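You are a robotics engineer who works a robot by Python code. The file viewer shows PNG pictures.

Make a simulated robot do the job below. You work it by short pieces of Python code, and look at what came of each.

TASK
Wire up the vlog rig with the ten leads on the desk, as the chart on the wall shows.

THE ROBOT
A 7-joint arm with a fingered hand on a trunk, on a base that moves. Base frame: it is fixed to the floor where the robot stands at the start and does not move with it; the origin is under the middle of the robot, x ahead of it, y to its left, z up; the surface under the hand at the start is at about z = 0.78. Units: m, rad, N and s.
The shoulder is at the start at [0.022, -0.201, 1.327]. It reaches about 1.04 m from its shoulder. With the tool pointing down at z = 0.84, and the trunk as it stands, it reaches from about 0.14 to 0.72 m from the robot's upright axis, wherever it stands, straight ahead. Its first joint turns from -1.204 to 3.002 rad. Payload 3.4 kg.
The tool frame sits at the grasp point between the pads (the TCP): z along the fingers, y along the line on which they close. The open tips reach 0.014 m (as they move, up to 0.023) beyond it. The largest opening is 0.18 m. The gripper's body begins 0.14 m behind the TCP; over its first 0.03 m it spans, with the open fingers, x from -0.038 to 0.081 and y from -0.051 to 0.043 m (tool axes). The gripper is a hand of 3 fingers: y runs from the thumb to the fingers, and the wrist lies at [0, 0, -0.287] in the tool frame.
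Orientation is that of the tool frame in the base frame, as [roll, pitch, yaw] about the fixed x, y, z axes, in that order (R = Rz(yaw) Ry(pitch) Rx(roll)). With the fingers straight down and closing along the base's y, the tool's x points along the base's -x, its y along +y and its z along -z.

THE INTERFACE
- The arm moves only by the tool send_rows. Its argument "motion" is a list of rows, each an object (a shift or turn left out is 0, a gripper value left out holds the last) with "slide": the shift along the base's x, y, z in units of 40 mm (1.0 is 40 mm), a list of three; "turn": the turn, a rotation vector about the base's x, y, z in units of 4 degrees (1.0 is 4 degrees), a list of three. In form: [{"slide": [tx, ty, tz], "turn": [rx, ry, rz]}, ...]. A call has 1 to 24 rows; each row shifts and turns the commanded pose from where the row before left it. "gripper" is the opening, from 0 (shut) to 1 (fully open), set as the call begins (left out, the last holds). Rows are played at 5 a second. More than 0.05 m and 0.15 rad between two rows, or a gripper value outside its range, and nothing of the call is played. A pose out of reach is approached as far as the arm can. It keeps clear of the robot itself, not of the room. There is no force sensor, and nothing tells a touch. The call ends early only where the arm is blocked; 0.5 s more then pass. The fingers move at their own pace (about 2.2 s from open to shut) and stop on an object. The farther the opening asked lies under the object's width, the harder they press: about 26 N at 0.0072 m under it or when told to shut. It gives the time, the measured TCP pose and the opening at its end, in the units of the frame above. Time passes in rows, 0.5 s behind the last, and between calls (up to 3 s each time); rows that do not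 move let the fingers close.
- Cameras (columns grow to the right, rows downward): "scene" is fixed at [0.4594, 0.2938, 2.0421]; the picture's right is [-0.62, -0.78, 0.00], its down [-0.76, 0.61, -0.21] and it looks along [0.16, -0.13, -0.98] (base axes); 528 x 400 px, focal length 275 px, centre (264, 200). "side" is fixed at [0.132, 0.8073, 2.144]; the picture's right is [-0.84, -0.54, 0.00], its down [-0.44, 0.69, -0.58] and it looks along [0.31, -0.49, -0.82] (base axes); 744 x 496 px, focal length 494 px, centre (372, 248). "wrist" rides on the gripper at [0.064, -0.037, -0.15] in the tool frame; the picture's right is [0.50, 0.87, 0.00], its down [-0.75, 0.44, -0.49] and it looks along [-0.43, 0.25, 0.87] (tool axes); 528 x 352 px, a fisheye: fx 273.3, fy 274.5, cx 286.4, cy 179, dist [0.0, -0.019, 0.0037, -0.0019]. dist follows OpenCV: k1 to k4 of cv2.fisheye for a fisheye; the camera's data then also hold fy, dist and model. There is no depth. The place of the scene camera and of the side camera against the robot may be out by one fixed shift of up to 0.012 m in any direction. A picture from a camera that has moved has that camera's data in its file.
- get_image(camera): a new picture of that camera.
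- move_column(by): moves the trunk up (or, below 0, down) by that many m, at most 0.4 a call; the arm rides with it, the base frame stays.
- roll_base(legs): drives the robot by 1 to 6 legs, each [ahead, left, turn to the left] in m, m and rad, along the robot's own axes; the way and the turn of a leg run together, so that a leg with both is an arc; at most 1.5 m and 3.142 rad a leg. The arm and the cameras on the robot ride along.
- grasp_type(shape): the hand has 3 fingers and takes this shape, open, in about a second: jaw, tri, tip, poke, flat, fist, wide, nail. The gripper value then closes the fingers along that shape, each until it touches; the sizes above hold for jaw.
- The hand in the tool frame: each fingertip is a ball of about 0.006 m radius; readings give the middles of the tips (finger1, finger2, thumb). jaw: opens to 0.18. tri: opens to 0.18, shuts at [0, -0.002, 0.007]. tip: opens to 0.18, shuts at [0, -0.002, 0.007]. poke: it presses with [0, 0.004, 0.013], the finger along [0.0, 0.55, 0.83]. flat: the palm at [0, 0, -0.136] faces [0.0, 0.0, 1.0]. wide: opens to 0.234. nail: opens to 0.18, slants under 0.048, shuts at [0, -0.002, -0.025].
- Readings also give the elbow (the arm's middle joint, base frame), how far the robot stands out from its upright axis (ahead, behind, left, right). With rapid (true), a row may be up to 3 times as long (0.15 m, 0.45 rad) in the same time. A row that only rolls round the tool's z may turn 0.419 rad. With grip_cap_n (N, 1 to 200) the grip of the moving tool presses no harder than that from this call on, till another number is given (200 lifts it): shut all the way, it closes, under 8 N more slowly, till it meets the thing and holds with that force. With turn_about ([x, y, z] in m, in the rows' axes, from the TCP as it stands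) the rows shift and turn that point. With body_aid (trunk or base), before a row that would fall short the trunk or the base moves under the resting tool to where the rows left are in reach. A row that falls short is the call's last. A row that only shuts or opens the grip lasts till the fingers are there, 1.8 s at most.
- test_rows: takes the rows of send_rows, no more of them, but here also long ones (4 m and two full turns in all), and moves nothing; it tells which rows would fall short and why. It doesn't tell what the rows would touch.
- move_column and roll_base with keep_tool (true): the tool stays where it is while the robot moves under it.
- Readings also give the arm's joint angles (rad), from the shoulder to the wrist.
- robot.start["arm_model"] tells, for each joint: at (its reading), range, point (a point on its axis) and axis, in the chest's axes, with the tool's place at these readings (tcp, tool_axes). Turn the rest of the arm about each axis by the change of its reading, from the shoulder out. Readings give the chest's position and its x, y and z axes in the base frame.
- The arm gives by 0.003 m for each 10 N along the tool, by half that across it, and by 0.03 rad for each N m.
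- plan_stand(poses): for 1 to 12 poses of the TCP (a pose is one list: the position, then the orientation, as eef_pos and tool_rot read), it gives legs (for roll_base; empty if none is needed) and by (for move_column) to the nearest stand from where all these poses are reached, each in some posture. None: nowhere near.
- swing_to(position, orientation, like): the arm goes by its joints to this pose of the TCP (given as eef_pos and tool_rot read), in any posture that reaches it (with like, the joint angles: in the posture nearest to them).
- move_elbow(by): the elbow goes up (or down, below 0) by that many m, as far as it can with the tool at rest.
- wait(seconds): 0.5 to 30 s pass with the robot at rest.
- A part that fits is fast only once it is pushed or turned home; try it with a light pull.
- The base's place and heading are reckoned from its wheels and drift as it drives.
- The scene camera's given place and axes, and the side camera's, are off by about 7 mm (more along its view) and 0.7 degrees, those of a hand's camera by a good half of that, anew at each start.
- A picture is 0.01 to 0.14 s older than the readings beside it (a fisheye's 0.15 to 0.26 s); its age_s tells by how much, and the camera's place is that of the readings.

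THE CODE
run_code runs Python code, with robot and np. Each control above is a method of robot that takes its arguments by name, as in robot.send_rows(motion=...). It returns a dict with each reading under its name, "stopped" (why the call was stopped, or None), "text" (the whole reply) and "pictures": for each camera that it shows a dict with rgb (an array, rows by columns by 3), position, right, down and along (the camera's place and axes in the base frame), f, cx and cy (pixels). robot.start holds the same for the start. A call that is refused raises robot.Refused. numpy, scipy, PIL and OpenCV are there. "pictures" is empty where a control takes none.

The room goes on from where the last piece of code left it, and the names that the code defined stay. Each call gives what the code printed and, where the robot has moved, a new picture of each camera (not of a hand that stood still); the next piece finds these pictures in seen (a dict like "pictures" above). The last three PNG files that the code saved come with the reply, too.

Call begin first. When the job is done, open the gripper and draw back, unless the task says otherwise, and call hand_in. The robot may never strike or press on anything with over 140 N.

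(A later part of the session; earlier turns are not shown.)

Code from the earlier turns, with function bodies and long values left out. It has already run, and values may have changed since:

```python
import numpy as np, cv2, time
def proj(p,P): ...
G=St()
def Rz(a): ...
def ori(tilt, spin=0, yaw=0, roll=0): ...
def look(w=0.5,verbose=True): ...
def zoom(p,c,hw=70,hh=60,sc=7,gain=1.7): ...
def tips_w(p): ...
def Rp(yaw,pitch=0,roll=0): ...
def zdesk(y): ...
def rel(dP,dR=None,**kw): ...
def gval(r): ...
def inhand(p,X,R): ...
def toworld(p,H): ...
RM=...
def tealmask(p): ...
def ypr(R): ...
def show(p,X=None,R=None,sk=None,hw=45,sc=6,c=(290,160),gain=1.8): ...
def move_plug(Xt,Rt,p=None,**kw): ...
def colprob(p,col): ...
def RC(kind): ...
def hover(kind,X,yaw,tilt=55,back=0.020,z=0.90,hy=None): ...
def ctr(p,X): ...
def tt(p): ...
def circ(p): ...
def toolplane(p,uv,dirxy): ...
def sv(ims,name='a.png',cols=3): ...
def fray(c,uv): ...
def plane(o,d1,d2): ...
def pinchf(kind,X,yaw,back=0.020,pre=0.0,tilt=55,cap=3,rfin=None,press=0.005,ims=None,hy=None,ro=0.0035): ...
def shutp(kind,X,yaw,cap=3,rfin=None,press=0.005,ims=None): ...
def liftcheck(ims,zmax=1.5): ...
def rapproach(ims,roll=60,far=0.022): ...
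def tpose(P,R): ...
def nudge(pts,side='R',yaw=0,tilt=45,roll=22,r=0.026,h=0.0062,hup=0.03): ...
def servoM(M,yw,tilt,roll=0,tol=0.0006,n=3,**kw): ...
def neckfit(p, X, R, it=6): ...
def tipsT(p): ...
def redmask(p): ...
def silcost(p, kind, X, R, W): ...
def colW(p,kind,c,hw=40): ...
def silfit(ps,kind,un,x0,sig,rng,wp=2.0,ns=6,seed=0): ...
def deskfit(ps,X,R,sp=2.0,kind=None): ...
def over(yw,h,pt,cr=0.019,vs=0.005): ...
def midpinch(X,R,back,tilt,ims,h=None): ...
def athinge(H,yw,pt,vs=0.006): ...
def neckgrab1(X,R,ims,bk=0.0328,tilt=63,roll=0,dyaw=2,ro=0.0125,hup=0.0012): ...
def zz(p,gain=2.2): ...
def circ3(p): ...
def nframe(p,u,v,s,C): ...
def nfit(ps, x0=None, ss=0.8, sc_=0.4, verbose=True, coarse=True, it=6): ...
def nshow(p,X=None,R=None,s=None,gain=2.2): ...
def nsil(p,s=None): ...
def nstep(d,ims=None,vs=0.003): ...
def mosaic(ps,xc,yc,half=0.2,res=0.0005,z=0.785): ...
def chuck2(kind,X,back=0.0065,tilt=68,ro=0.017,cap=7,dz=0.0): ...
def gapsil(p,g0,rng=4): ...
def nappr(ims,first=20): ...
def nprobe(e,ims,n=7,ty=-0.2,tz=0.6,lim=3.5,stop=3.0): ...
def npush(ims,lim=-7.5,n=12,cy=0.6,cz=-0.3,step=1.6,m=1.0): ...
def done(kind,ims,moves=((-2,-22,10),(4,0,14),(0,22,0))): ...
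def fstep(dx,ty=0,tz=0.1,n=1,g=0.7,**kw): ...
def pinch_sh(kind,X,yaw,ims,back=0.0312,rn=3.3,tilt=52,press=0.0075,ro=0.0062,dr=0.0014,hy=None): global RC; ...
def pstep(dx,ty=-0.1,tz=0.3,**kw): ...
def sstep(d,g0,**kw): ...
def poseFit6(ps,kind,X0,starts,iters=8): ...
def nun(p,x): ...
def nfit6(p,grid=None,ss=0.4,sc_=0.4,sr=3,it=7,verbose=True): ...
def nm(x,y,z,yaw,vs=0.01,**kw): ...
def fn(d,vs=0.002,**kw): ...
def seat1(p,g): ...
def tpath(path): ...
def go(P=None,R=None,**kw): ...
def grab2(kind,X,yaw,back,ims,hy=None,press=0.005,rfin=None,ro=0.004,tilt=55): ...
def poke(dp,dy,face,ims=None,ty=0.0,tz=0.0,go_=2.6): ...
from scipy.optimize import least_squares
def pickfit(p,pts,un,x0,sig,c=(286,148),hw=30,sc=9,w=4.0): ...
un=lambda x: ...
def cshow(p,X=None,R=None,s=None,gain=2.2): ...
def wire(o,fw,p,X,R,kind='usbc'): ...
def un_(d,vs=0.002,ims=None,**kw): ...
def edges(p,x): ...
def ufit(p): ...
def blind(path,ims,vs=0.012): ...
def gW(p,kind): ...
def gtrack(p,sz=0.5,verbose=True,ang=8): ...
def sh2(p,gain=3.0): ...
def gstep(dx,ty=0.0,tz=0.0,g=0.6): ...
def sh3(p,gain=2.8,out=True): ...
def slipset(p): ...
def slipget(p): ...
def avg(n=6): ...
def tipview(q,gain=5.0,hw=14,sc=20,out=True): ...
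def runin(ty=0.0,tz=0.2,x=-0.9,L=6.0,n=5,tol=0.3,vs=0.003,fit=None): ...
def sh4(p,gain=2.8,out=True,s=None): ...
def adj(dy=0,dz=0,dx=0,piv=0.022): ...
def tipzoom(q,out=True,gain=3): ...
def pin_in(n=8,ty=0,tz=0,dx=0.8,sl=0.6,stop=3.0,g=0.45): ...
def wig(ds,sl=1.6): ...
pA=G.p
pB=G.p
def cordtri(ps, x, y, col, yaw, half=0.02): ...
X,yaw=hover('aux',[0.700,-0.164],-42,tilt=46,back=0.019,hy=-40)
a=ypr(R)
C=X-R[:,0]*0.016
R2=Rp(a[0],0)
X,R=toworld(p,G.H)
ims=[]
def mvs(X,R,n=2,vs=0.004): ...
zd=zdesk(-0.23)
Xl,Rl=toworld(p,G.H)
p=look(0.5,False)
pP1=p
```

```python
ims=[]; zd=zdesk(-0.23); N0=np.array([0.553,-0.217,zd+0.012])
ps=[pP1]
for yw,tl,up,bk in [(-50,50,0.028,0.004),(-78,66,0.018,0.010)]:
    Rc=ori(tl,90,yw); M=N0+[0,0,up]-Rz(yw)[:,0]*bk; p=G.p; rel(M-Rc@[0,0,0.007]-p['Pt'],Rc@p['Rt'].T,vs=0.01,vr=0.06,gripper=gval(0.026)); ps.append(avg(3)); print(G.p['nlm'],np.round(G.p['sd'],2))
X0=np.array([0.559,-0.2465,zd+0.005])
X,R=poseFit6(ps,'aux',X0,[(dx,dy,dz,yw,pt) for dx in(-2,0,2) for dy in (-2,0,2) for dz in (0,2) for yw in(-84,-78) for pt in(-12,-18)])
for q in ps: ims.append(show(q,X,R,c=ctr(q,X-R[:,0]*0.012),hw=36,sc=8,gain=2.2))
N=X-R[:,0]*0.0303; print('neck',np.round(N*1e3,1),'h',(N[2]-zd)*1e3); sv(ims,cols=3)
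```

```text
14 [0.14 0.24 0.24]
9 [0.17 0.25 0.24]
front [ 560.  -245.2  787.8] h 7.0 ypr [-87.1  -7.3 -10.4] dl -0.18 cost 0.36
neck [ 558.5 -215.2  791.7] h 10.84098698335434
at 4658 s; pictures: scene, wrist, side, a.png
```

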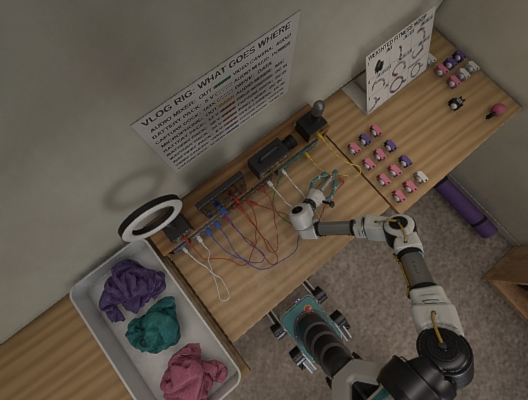

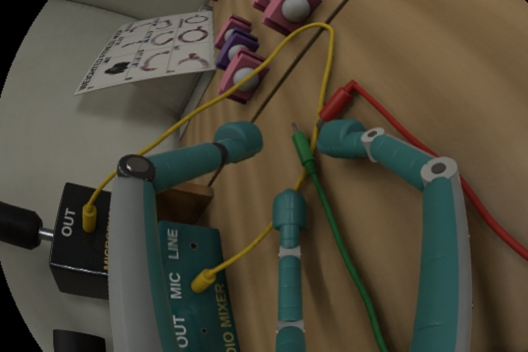

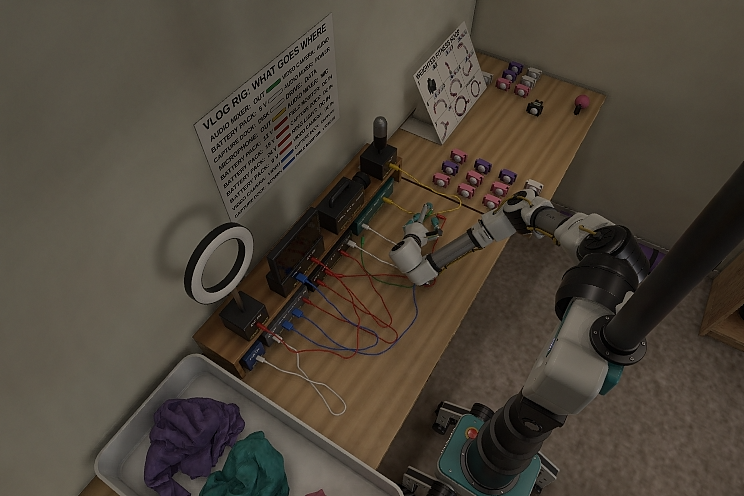

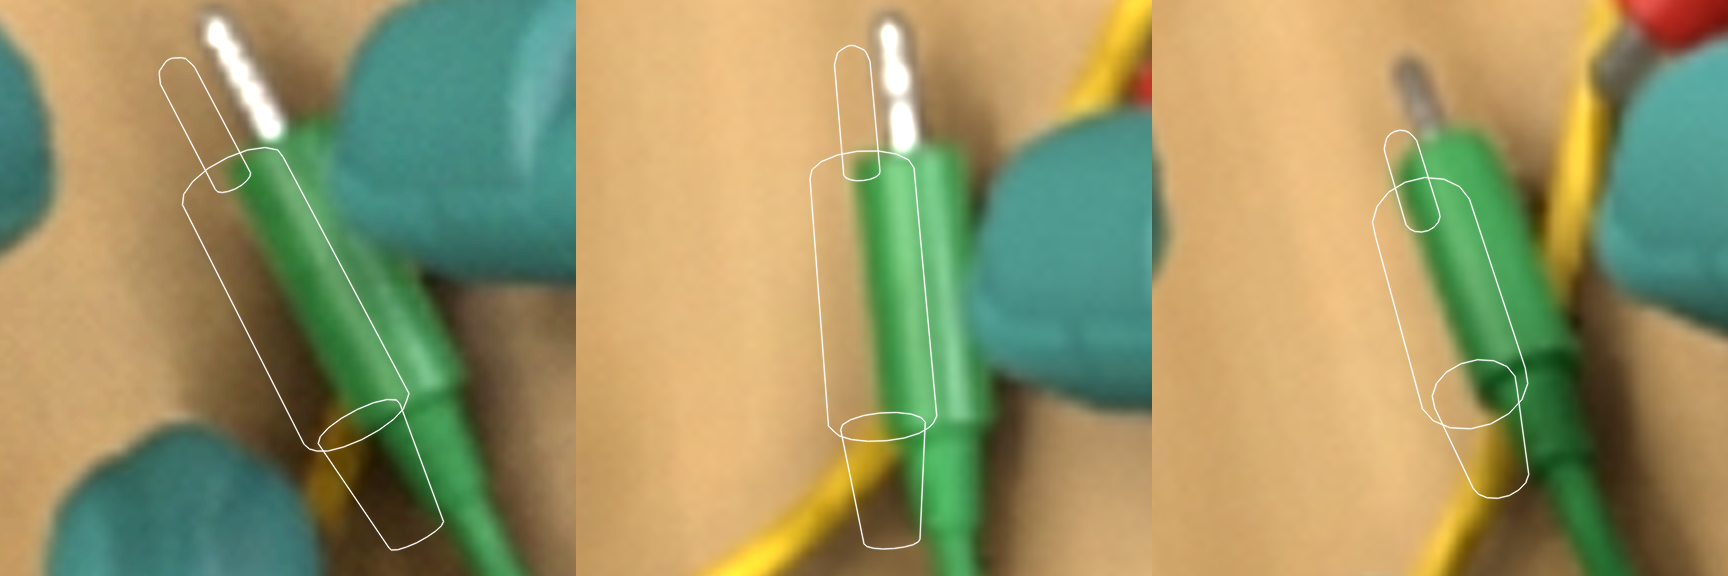

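```python
def mpick(ps,cs,picks,X0,R0_,hw=36,sc=8,kind=None):
    m=RM[kind or G.kind]; Q=np.array([[m['Lt']-m['wt']/2,0,0],[-m['Lb'],0,0],[-m['Lb']-m['Lr'],0,0]])*1e-3; a=ypr(R0_)
    fws=[zoom(p,c,hw,hw,sc,1)[1] for p,c in zip(ps,cs)]
    un=lambda x:(X0+x[:3]*1e-3,Rp(x[3],x[4]))
    def f(x):
        X,R=un(x); return np.concatenate([(fw(proj(p,X+Q@R.T))-np.array(u)).ravel() for p,fw,u in zip(ps,fws,picks)])
    r=least_squares(f,[0,0,0,a[0],a[1]]); X,R=un(r.x); print('front',np.round(X*1e3,1),'h %.1f'%((X[2]-zdesk(X[1]))*1e3),np.round(r.x[3:],1),'res',np.round(r.fun).astype(int).tolist()); return X,R
cs=[ctr(q,X-R[:,0]*0.012) for q in ps]
X,R=mpick(ps,cs,[[(215,28),(425,408),(465,505)],[(312,28),(364,428),(376,535)],[(258,73),(380,378),(410,452)]],X,R)
a=ypr(R); X2,R2=poseFit6(ps,'aux',X,[(0,0,0,a[0],a[1])])
ims=[show(q,X,R,c=c,hw=36,sc=8,gain=2.2) for q,c in zip(ps,cs)]+[show(q,X2,R2,c=c,hw=36,sc=8,gain=2.2) for q,c in zip(ps,cs)]
for XX,RR in((X,R),(X2,R2)): N=XX-RR[:,0]*0.0303; print('neck',np.round(N*1e3,1),'h',(N[2]-zd)*1e3)
for x,y,yw in [(0.575,-0.214,28),(0.542,-0.238,40)]: cordtri(ps[1:],x,y,'yellow',yw,half=0.008)
sv(ims,cols=3)
```

```text
front [ 552.  -243.5  791.8] h 10.9 [-94.3   6.3] res [4, 0, -3, 2, 3, -7, 0, 7, 0, 7, 0, -9, -3, -1, -2, -1, -1, 2]
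front [ 552.7 -244.   790.9] h 10.0 ypr [-94.5   6.2   6.8] dl 0.13 cost 0.22
neck [ 554.3 -213.5  788.4] h 7.563817864126521
neck [ 555.1 -214.   787.6] h 6.737003749750614
cord [ 574.4 -212.9  785. ] h 4.1 mis 0.34
Traceback (most recent call last):
  File "code599", line 13, in <module>
    for x,y,yw in [(0.575,-0.214,28),(0.542,-0.238,40)]: cordtri(ps[1:],x,y,'yellow',yw,half=0.008)
                                                         ~~~~~~~^^^^^^^^^^^^^^^^^^^^^^^^^^^^^^^^^^^
  File "code595", line 12, in cordtri
    d,z,o=min(res); q=np.array([x,y,z])+a[:,1]*o; print('cord',np.round(q*1e3,1),'h %.1f'%((z-zdesk(y))*1e3),'mis %.2f'%(d*1e3)); return q
          ~~~^^^^^
ValueError: min() iterable argument is empty
at 4658 s; pictures: none, as the robot has not moved
```

```python
ims=[]; Xp=(X+X2)/2; Rq=Rp(-94.4,6.2); G.kind='aux'; tl=62; yw=-90
def fmid_to_M(F,yw,tl,r,roll=0): return F-ori(tl,90,yw,roll)@np.array([0,r/2,0])
F=Xp-Rq[:,0]*0.0155+Rq[:,1]*0.0006; print(F,(F[2]-zd)*1e3, tpose(F,ori(tl,90,yw)))
r_=0.0150
rel([0,0,0],gripper=gval(r_+0.003),grip_cap_n=200)
p=servoM(fmid_to_M(F+[0,0,0.014],yw,tl,r_),yw,tl,tol=0.001,n=2,vs=0.008,vr=0.05); ims.append(show(p,Xp,Rq,gain=2.2))
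rel([0,0,0],gripper=gval(r_))
p=servoM(fmid_to_M(F+[0,0,0.004],yw,tl,r_),yw,tl,tol=0.0007,n=3,vs=0.004); ims.append(show(p,Xp,Rq,gain=2.2)); print(np.round((tips_w(p)-Xp)@Rq*1e3,1).tolist())
rel([0,0,-0.0065],vs=0.003); p=look(0.5,False); ims.append(show(p,Xp,Rq,gain=2.2)); print(np.round((tips_w(p)-Xp)@Rq*1e3,1).tolist(),np.round((tips_w(p)[:,2]-zd)*1e3,1),tt(p))
sv(ims,cols=3)
```

```text
[ 0.5542 -0.2285  0.7896] 8.7703970663785 every row is in reach
[[-13.6, -12.9, 3.4], [-16.6, 12.7, 3.6], [-1.4, 0.8, 23.2]]
[[-13.5, -12.3, -2.2], [-16.2, 13.0, -1.7], [-1.3, 1.4, 17.6]] [ 6.8  7.  27.8] [[12.6, 7.7, 7.6], [-12.8, 7.9, 6.8], [-0.3, -16.0, 7.6]]
at 4670 s; pictures: scene, wrist, side, a.png
```

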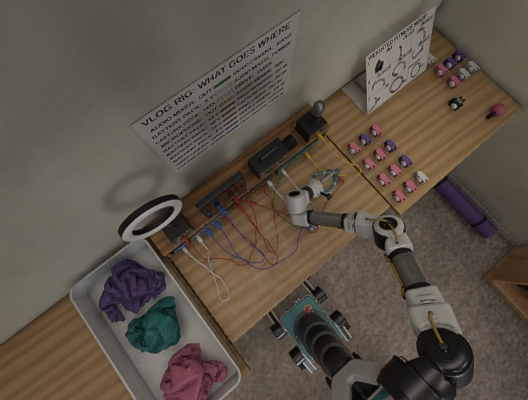

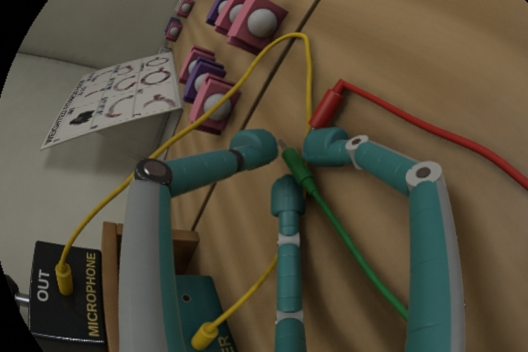

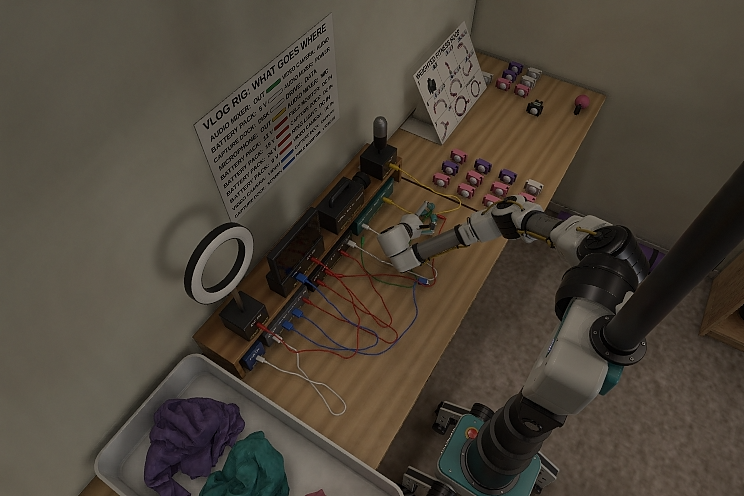

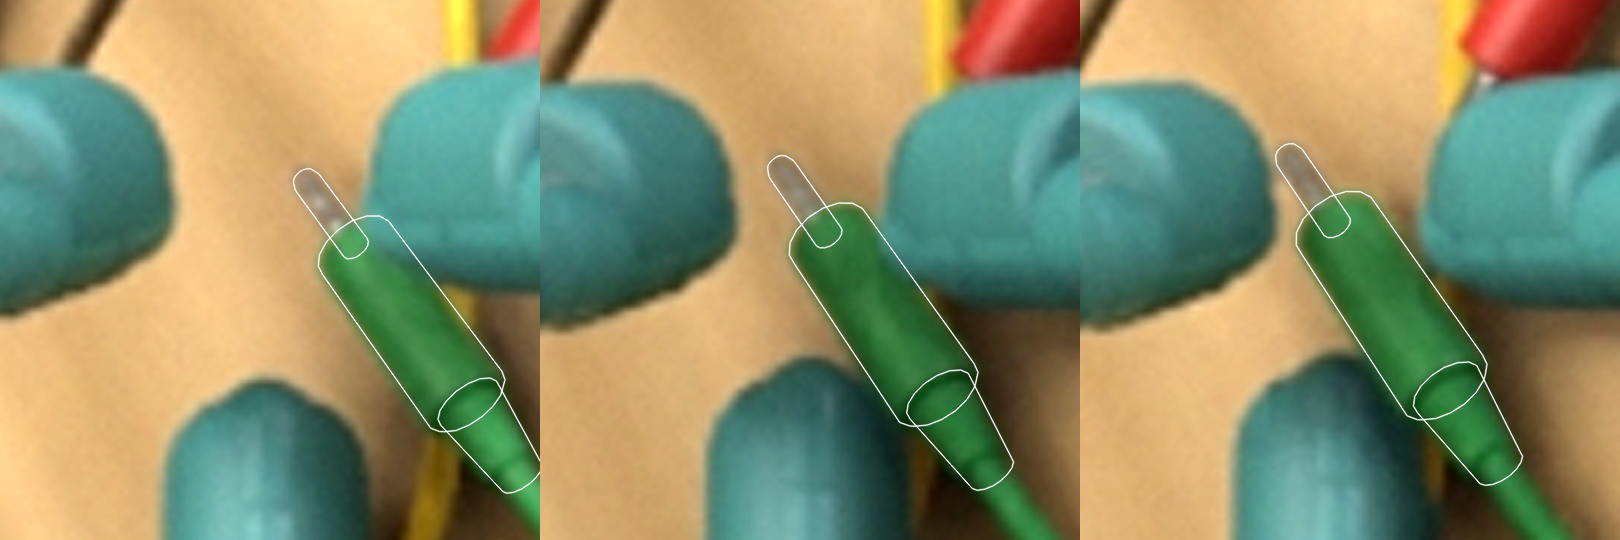

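```python
ims=[]
def rp(p): print(np.round((tips_w(p)-Xp)@Rq*1e3,1).tolist(),np.round((tips_w(p)[:,2]-zd)*1e3,1),tt(p),G.r['width'])
rel(-Rz(yw)[:,0]*0.001+[0,0,-0.0017],vs=0.003,gripper=gval(0.012),hold=1,grip_cap_n=4); p=look(0.5,False); rp(p); ims.append(show(p,Xp,Rq,gain=2.2))
rel(-Rz(yw)[:,0]*0.0005+[0,0,-0.0015],vs=0.003,gripper=gval(0.0085),hold=5,grip_cap_n=4); p=look(0.5,False); rp(p); ims.append(show(p,Xp,Rq,gain=2.2))
rel([0,0,0.005],vs=0.003); p=look(0.5,False); rp(p); ims.append(show(p,Xp,Rq,gain=2.2))
sv(ims,cols=3)
```

```text
[[-14.0, -11.7, -3.0], [-15.1, 11.0, -1.4], [-5.4, 0.6, 13.6]] [ 6.   7.4 23.4] [[11.6, 6.5, 7.9], [-11.1, 5.0, 7.6], [-0.1, -12.5, 6.6]] 0.0115
[[-14.8, -8.8, -2.7], [-14.5, 10.2, 0.2], [-9.2, 0.7, 7.6]] [ 6.2  9.  17. ] [[9.1, 4.7, 7.0], [-9.9, 1.5, 6.9], [-0.1, -7.3, 6.5]] 0.0097
[[-14.4, -8.8, 2.6], [-15.2, 9.9, 4.0], [-8.8, 0.7, 12.9]] [11.4 12.8 22.3] [[9.1, 4.7, 7.0], [-9.6, 3.3, 6.8], [-0.1, -7.3, 6.5]] 0.0093
at 4675 s; pictures: scene, wrist, side, a.png
```

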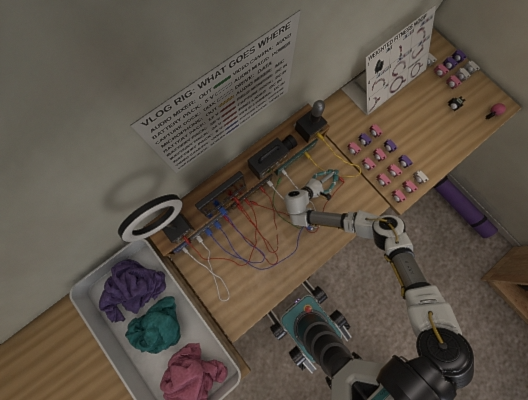

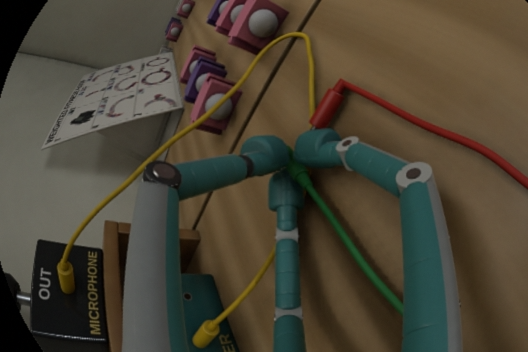

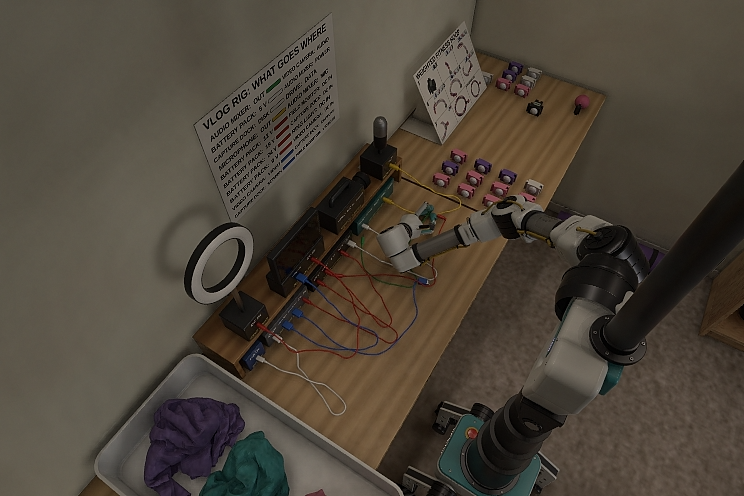

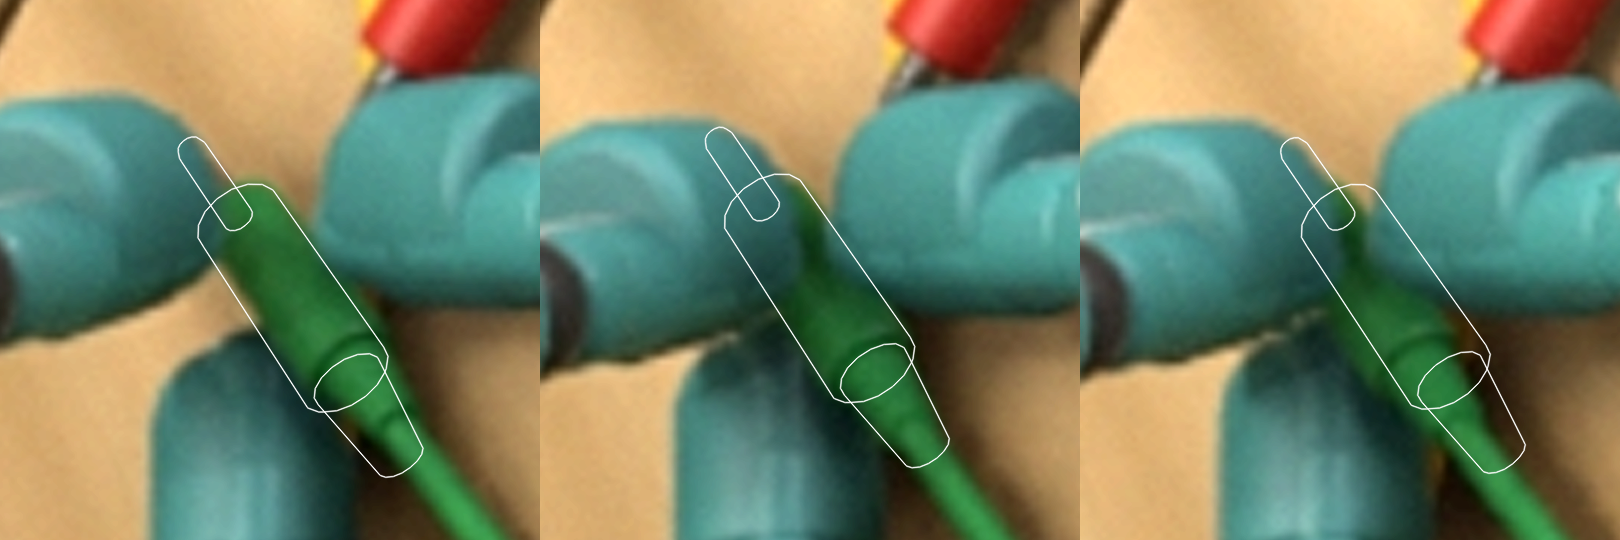

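```python
ims=[]; p=G.p; T=tips_w(p); Fm=(T[0]+T[1])/2; R2=Rp(-94.5,0); G.H=inhand(p,Fm+R2@np.array([0.0155,-0.0005,0.0006]),R2); ims.append(show(p,*toworld(p,G.H),gain=2.2))
YC=np.array([[609.6,-198.5,800],[586.2,-211,795],[565.2,-220.3,791],[550.6,-230.7,788],[512.3,-270.3,784]])*1e-3
def ysh(p):
    X,R=toworld(p,G.H); o=show(p,X,R,hw=90,sc=3,gain=2.2); _,fw,_=zoom(p,(290,160),90,90,3,1)
    for u in fw(proj(p,YC)): cv2.circle(o,(int(u[0]),int(u[1])),3,(255,0,255),-1)
    return o
r=blind([(0.556,-0.243,0.808,-92),(0.602,-0.227,0.816,-80)],ims,vs=0.008); ims.append(ysh(G.p))
sv(ims,cols=2)
```

```text
[ 556. -243.  806.] [[9.1, 4.7, 7.0], [-9.6, 3.3, 6.8], [-0.1, -7.3, 6.5]] 0.0093 col 1.00
[ 601. -228.  818.] [[9.1, 4.7, 7.0], [-9.6, 3.3, 6.8], [-0.1, -7.3, 6.5]] 0.0093 col 1.00
at 4679 s; pictures: scene, wrist, side, a.png
```

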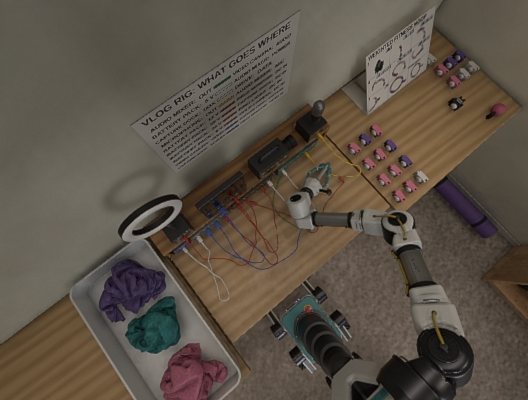

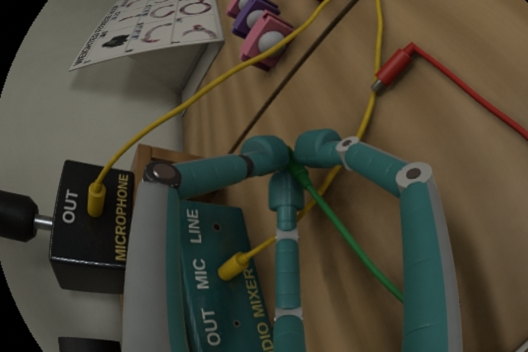

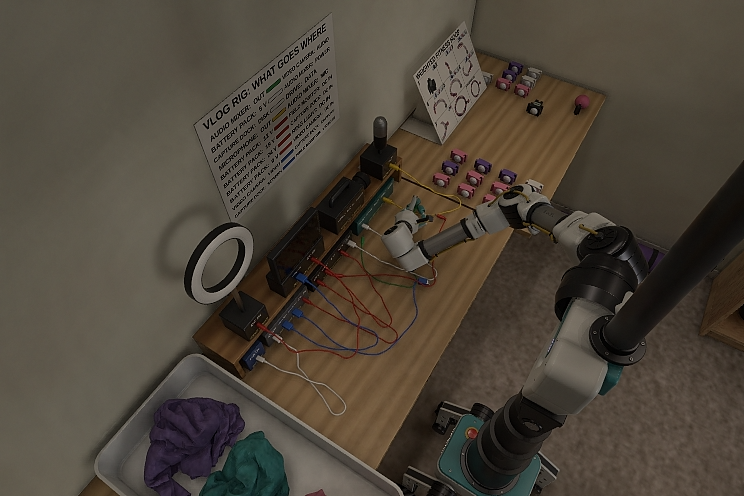

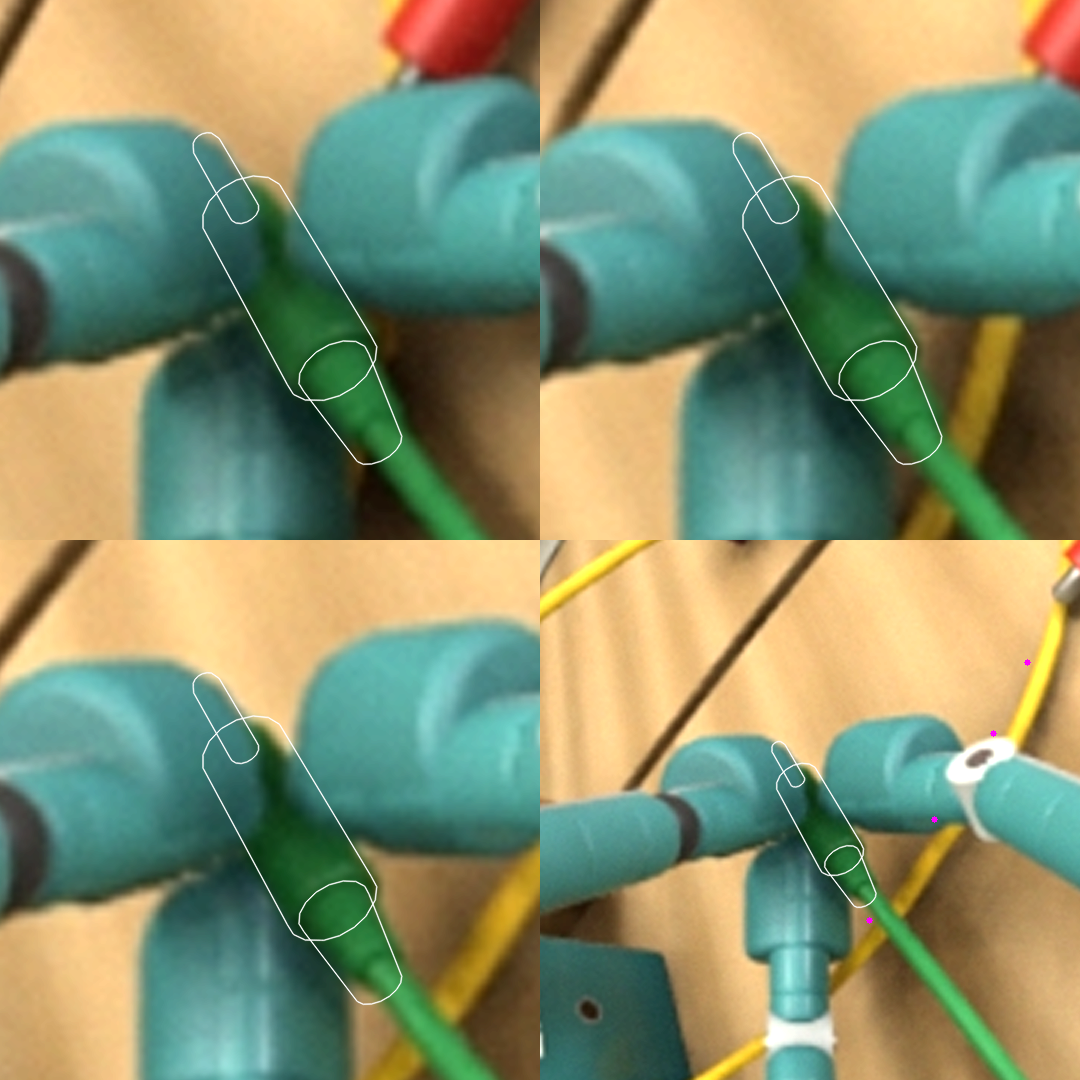

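```python
ims=[]; p=G.p; X,R=toworld(p,G.H); C=X-R[:,0]*0.0155; R2=Rp(ypr(R)[0]+1.5,-5); G.H=inhand(p,C+R2[:,0]*0.0162+[0,0,0.0006],R2); pa=avg(3); ims.append(show(pa,*toworld(pa,G.H),gain=2.2))
move_plug(np.array([0.612,-0.225,0.822]),Rp(-55,-5),vs=0.008,vr=0.05); pb=avg(3); print(tt(pb)); ims.append(ysh(pb))
YC=np.array([cordtri([pa,pb],x,y,'yellow',yw,half=0.015) for x,y,yw in [(0.612,-0.197,18),(0.598,-0.203,24),(0.59,-0.206,24),(0.555,-0.226,35)]])
ims+=[ysh(pa),ysh(pb)]; sv(ims,cols=2)
```

```text
[[9.1, 4.7, 7.0], [-9.6, 3.3, 6.8], [-0.1, -7.3, 6.5]]
cord [ 611.1 -194.3  799. ] h 18.1 mis 0.28
cord [ 598.  -202.9  793. ] h 12.1 mis 0.08
cord [ 590.5 -207.1  791. ] h 10.1 mis 0.03
cord [ 554.1 -224.7  785. ] h 4.1 mis 0.04
at 4682 s; pictures: scene, wrist, side, a.png
```

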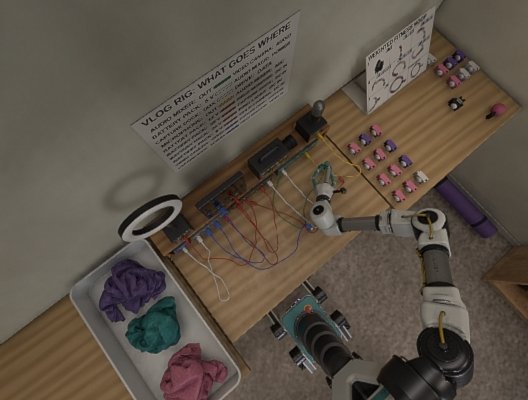

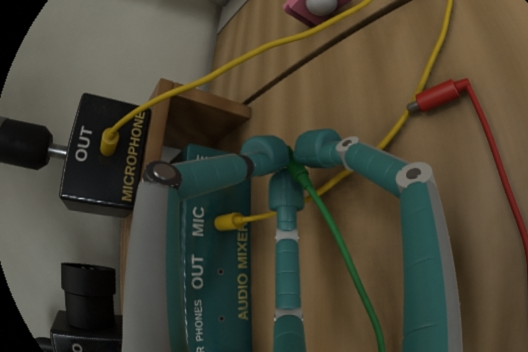

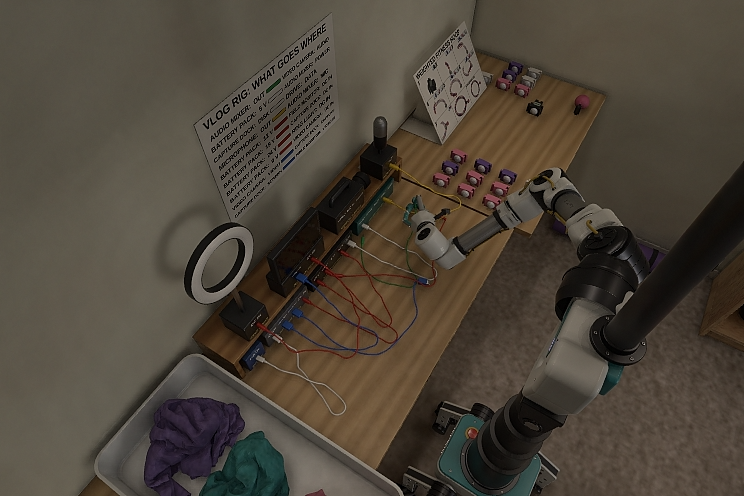

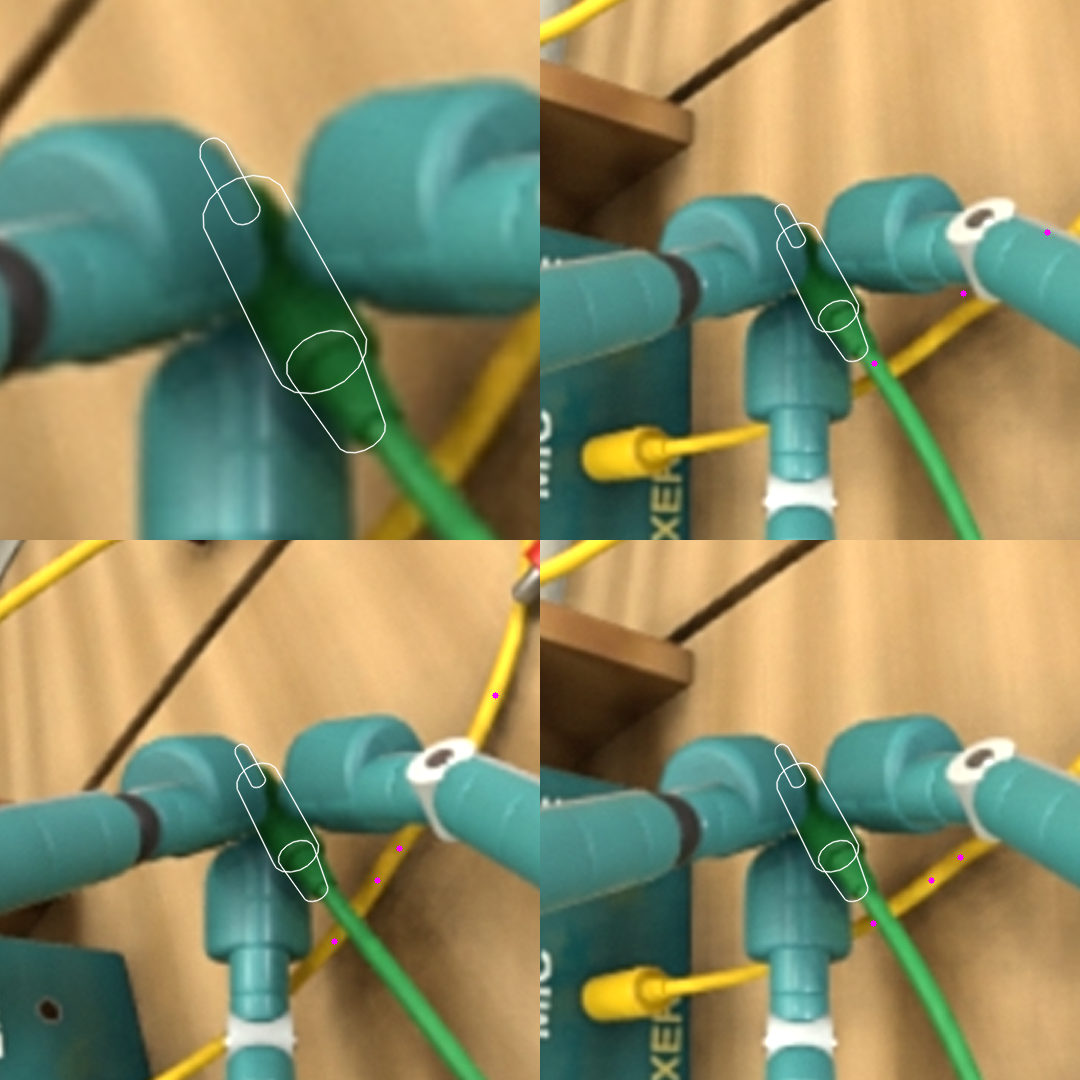

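```python
ims=[]; zd=zdesk(-0.22)
p=mvs([0.6079,-0.2231,0.803],Rp(-66,-10),2,vs=0.006)
p=mvs([0.6079,-0.2231,zd+0.0072],Rp(-66,-10),2); ims.append(ysh(p)); Xl,Rl=toworld(p,G.H)
rel([0,0,0],gripper=gval(RC('aux')+0.004),hold=4,grip_cap_n=3); p=look(0.5,False); ims.append(show(p,Xl,Rl,gain=2.2))
rel([0,0,0.016],vs=0.005,gripper=gval(0.022),grip_cap_n=200); ps=[avg(3)]
N0=Xl-Rl[:,0]*0.03
for yw,tl,up,bk in [(-40,48,0.028,0.004),(-66,66,0.016,0.008)]:
    Rc=ori(tl,90,yw); M=N0+[0,0,up]-Rz(yw)[:,0]*bk; p=G.p; rel(M-Rc@[0,0,0.007]-p['Pt'],Rc@p['Rt'].T,vs=0.01,vr=0.06,gripper=gval(0.026)); ps.append(avg(3)); print(G.p['nlm'],np.round(G.p['sd'],2))
cs=[ctr(q,Xl-Rl[:,0]*0.012) for q in ps]
sv([show(q,Xl,Rl,c=c,hw=36,sc=8,gain=2.2) for q,c in zip(ps,cs)],cols=3); sv(ims,'b.png',cols=2)
```

```text
[ 608.1 -223.8  801.7] [-65.9 -10.1   0.1] [[9.1, 4.7, 7.0], [-9.6, 3.3, 6.8], [-0.1, -7.3, 6.5]]
[ 607.8 -223.2  802.7] [-65.9 -10.1   0.1] [[9.1, 4.7, 7.0], [-9.6, 3.3, 6.8], [-0.1, -7.3, 6.5]]
[ 607.8 -222.7  788.8] [-66.  -10.1   0.1] [[9.1, 4.7, 7.0], [-9.6, 3.3, 6.8], [-0.1, -7.3, 6.5]]
[ 607.9 -223.5  787.8] [-66.   -9.5  -0.1] [[9.1, 4.7, 7.0], [-9.6, 3.3, 6.8], [-0.1, -7.3, 6.5]]
17 [0.09 0.13 0.13]
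14 [0.12 0.16 0.16]
at 4699 s; pictures: scene, wrist, side, a.png, b.png
```

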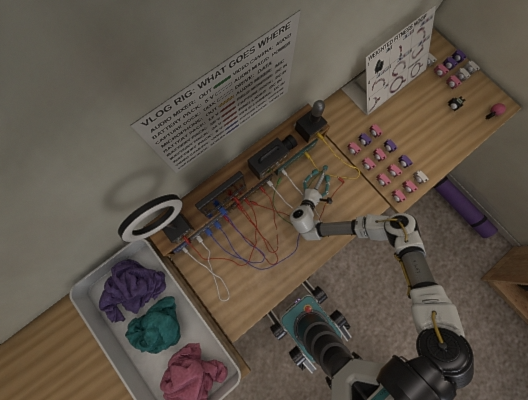

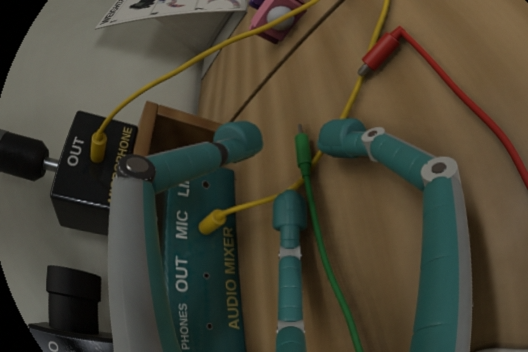

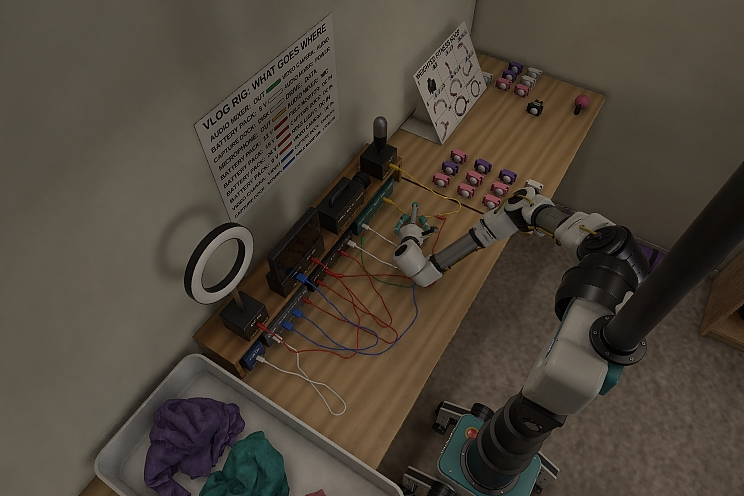

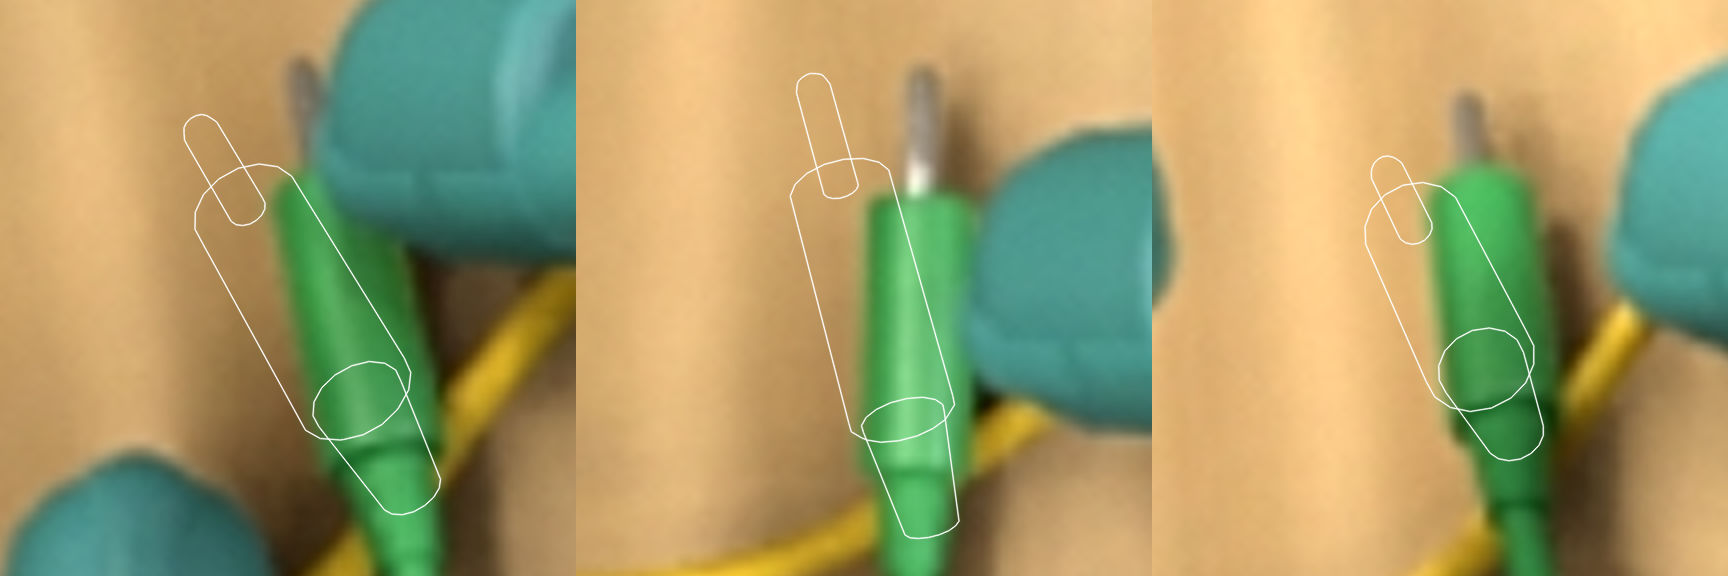

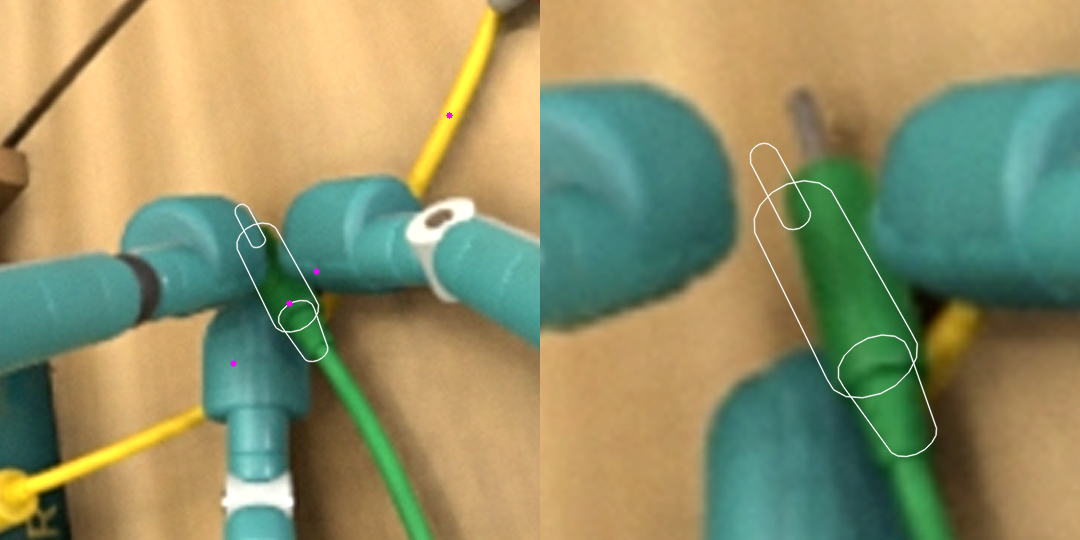

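```python
X,R=mpick(ps,cs,[[(301,72),(385,470),(405,565)],[(347,80),(341,478),(340,585)],[(315,106),(352,432),(370,515)]],Xl,Rl)
a=ypr(R); X2,R2=poseFit6(ps,'aux',X,[(0,0,0,a[0],a[1])])
ims=[show(q,X2,R2,c=c,hw=36,sc=8,gain=2.2) for q,c in zip(ps,cs)]
for XX,RR in((X,R),(X2,R2)): N=XX-RR[:,0]*0.0303; print('neck',np.round(N*1e3,1),'h',(N[2]-zd)*1e3)
for x,y,yw in [(0.615,-0.192,20),(0.608,-0.196,25),(0.585,-0.208,28)]:
    try: q=cordtri(ps,x,y,'yellow',yw,half=0.012); print('   in plug frame',np.round((q-X2)@R2*1e3,1))
    except ValueError: pass
sv(ims,cols=3)
```

```text
front [ 597.9 -220.1  788.6] h 7.7 [-90.1  -2.4] res [1, 1, 3, -1, 4, 1, 0, 8, -3, 5, -5, -11, -3, -4, 4, -1, -3, 0]
front [ 598.6 -220.6  787.7] h 6.8 ypr [-89.1  -3.5  -2.4] dl 0.08 cost 0.20
neck [ 597.9 -189.8  789.9] h 8.9881995000487
neck [ 598.1 -190.3  789.5] h 8.612733551573548
cord [ 613.5 -187.9  785. ] h 4.1 mis 0.46
   in plug frame [-32.2  15.6  -4. ]
cord [ 605.1 -189.9  787. ] h 6.1 mis 1.79
   in plug frame [-30.5   7.1  -2.2]
at 4699 s; pictures: a.png
```

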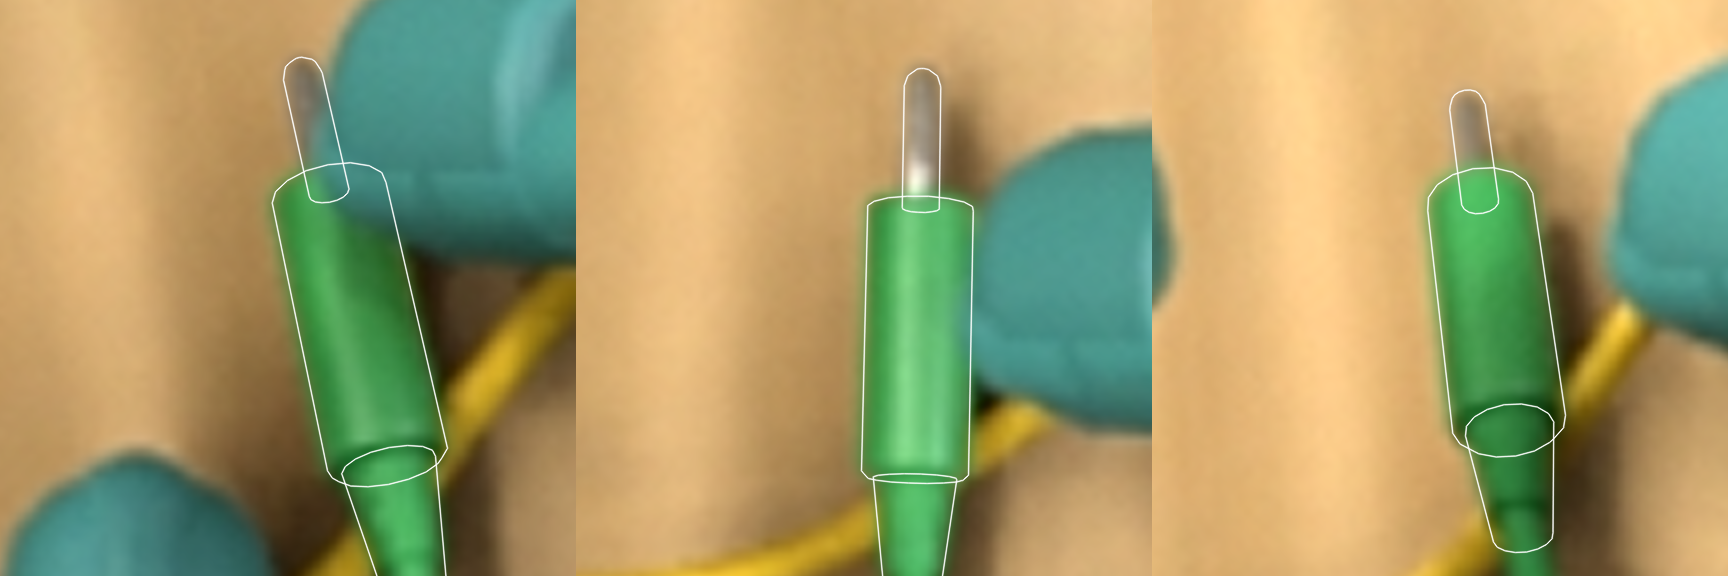

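```python
ims=[]; Xp,Rq=X2,R2; tl=62; yw=-85; r_=0.0125
def fm(back,h,lat=0.0006):
    F=Xp-Rq[:,0]*back+Rq[:,1]*lat; F[2]=zd+h; return F
rel([0,0,0],gripper=gval(r_+0.003),grip_cap_n=200)
p=servoM(fmid_to_M(fm(0.043,0.022),yw,tl,r_),yw,tl,tol=0.001,n=2,vs=0.008,vr=0.05); rel([0,0,0],gripper=gval(r_))
p=servoM(fmid_to_M(fm(0.043,0.011),yw,tl,r_),yw,tl,tol=0.0007,n=3,vs=0.004); rp(p); ims.append(show(p,Xp,Rq,gain=2.2))
def fto(back,h,vs=0.003,lat=0.0006,**kw):
    T=tips_w(G.p); d=fm(back,h,lat)-(T[0]+T[1])/2; d[2]=max(d[2],-0.005); rel(d,vs=vs,**kw); p=look(0.5,False); rp(p); return p
p=fto(0.042,0.0066); p=fto(0.037,0.0064); ims.append(show(p,Xp,Rq,gain=2.2))
p=fto(0.032,0.0064); ims.append(show(p,Xp,Rq,gain=2.2))
sv(ims,cols=3)
```

```text
[[-42.2, -10.1, 1.4], [-44.2, 12.3, 2.9], [-35.8, 0.9, 18.6]] [11.1 11.8 27.4] [[10.8, 6.3, 7.2], [-11.7, 5.9, 6.5], [-0.4, -11.9, 6.8]] 0.0124
[[-40.5, -10.3, -3.9], [-42.5, 12.1, -2.4], [-34.1, 0.7, 13.3]] [ 5.8  6.5 22. ] [[10.8, 6.3, 7.2], [-11.7, 5.9, 6.5], [-0.4, -11.9, 6.8]] 0.0124
[[-36.0, -10.7, -3.1], [-38.0, 11.7, -1.6], [-29.6, 0.3, 14.1]] [ 6.3  7.  22.6] [[10.8, 6.3, 7.2], [-11.7, 5.9, 6.5], [-0.4, -11.9, 6.8]] 0.0124
[[-30.6, -11.0, -2.9], [-32.6, 11.4, -1.3], [-24.2, 0.0, 14.3]] [ 6.2  7.  22.5] [[10.8, 6.3, 7.2], [-11.7, 5.9, 6.5], [-0.4, -11.9, 6.8]] 0.0125
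at 4713 s; pictures: scene, wrist, side, a.png
```

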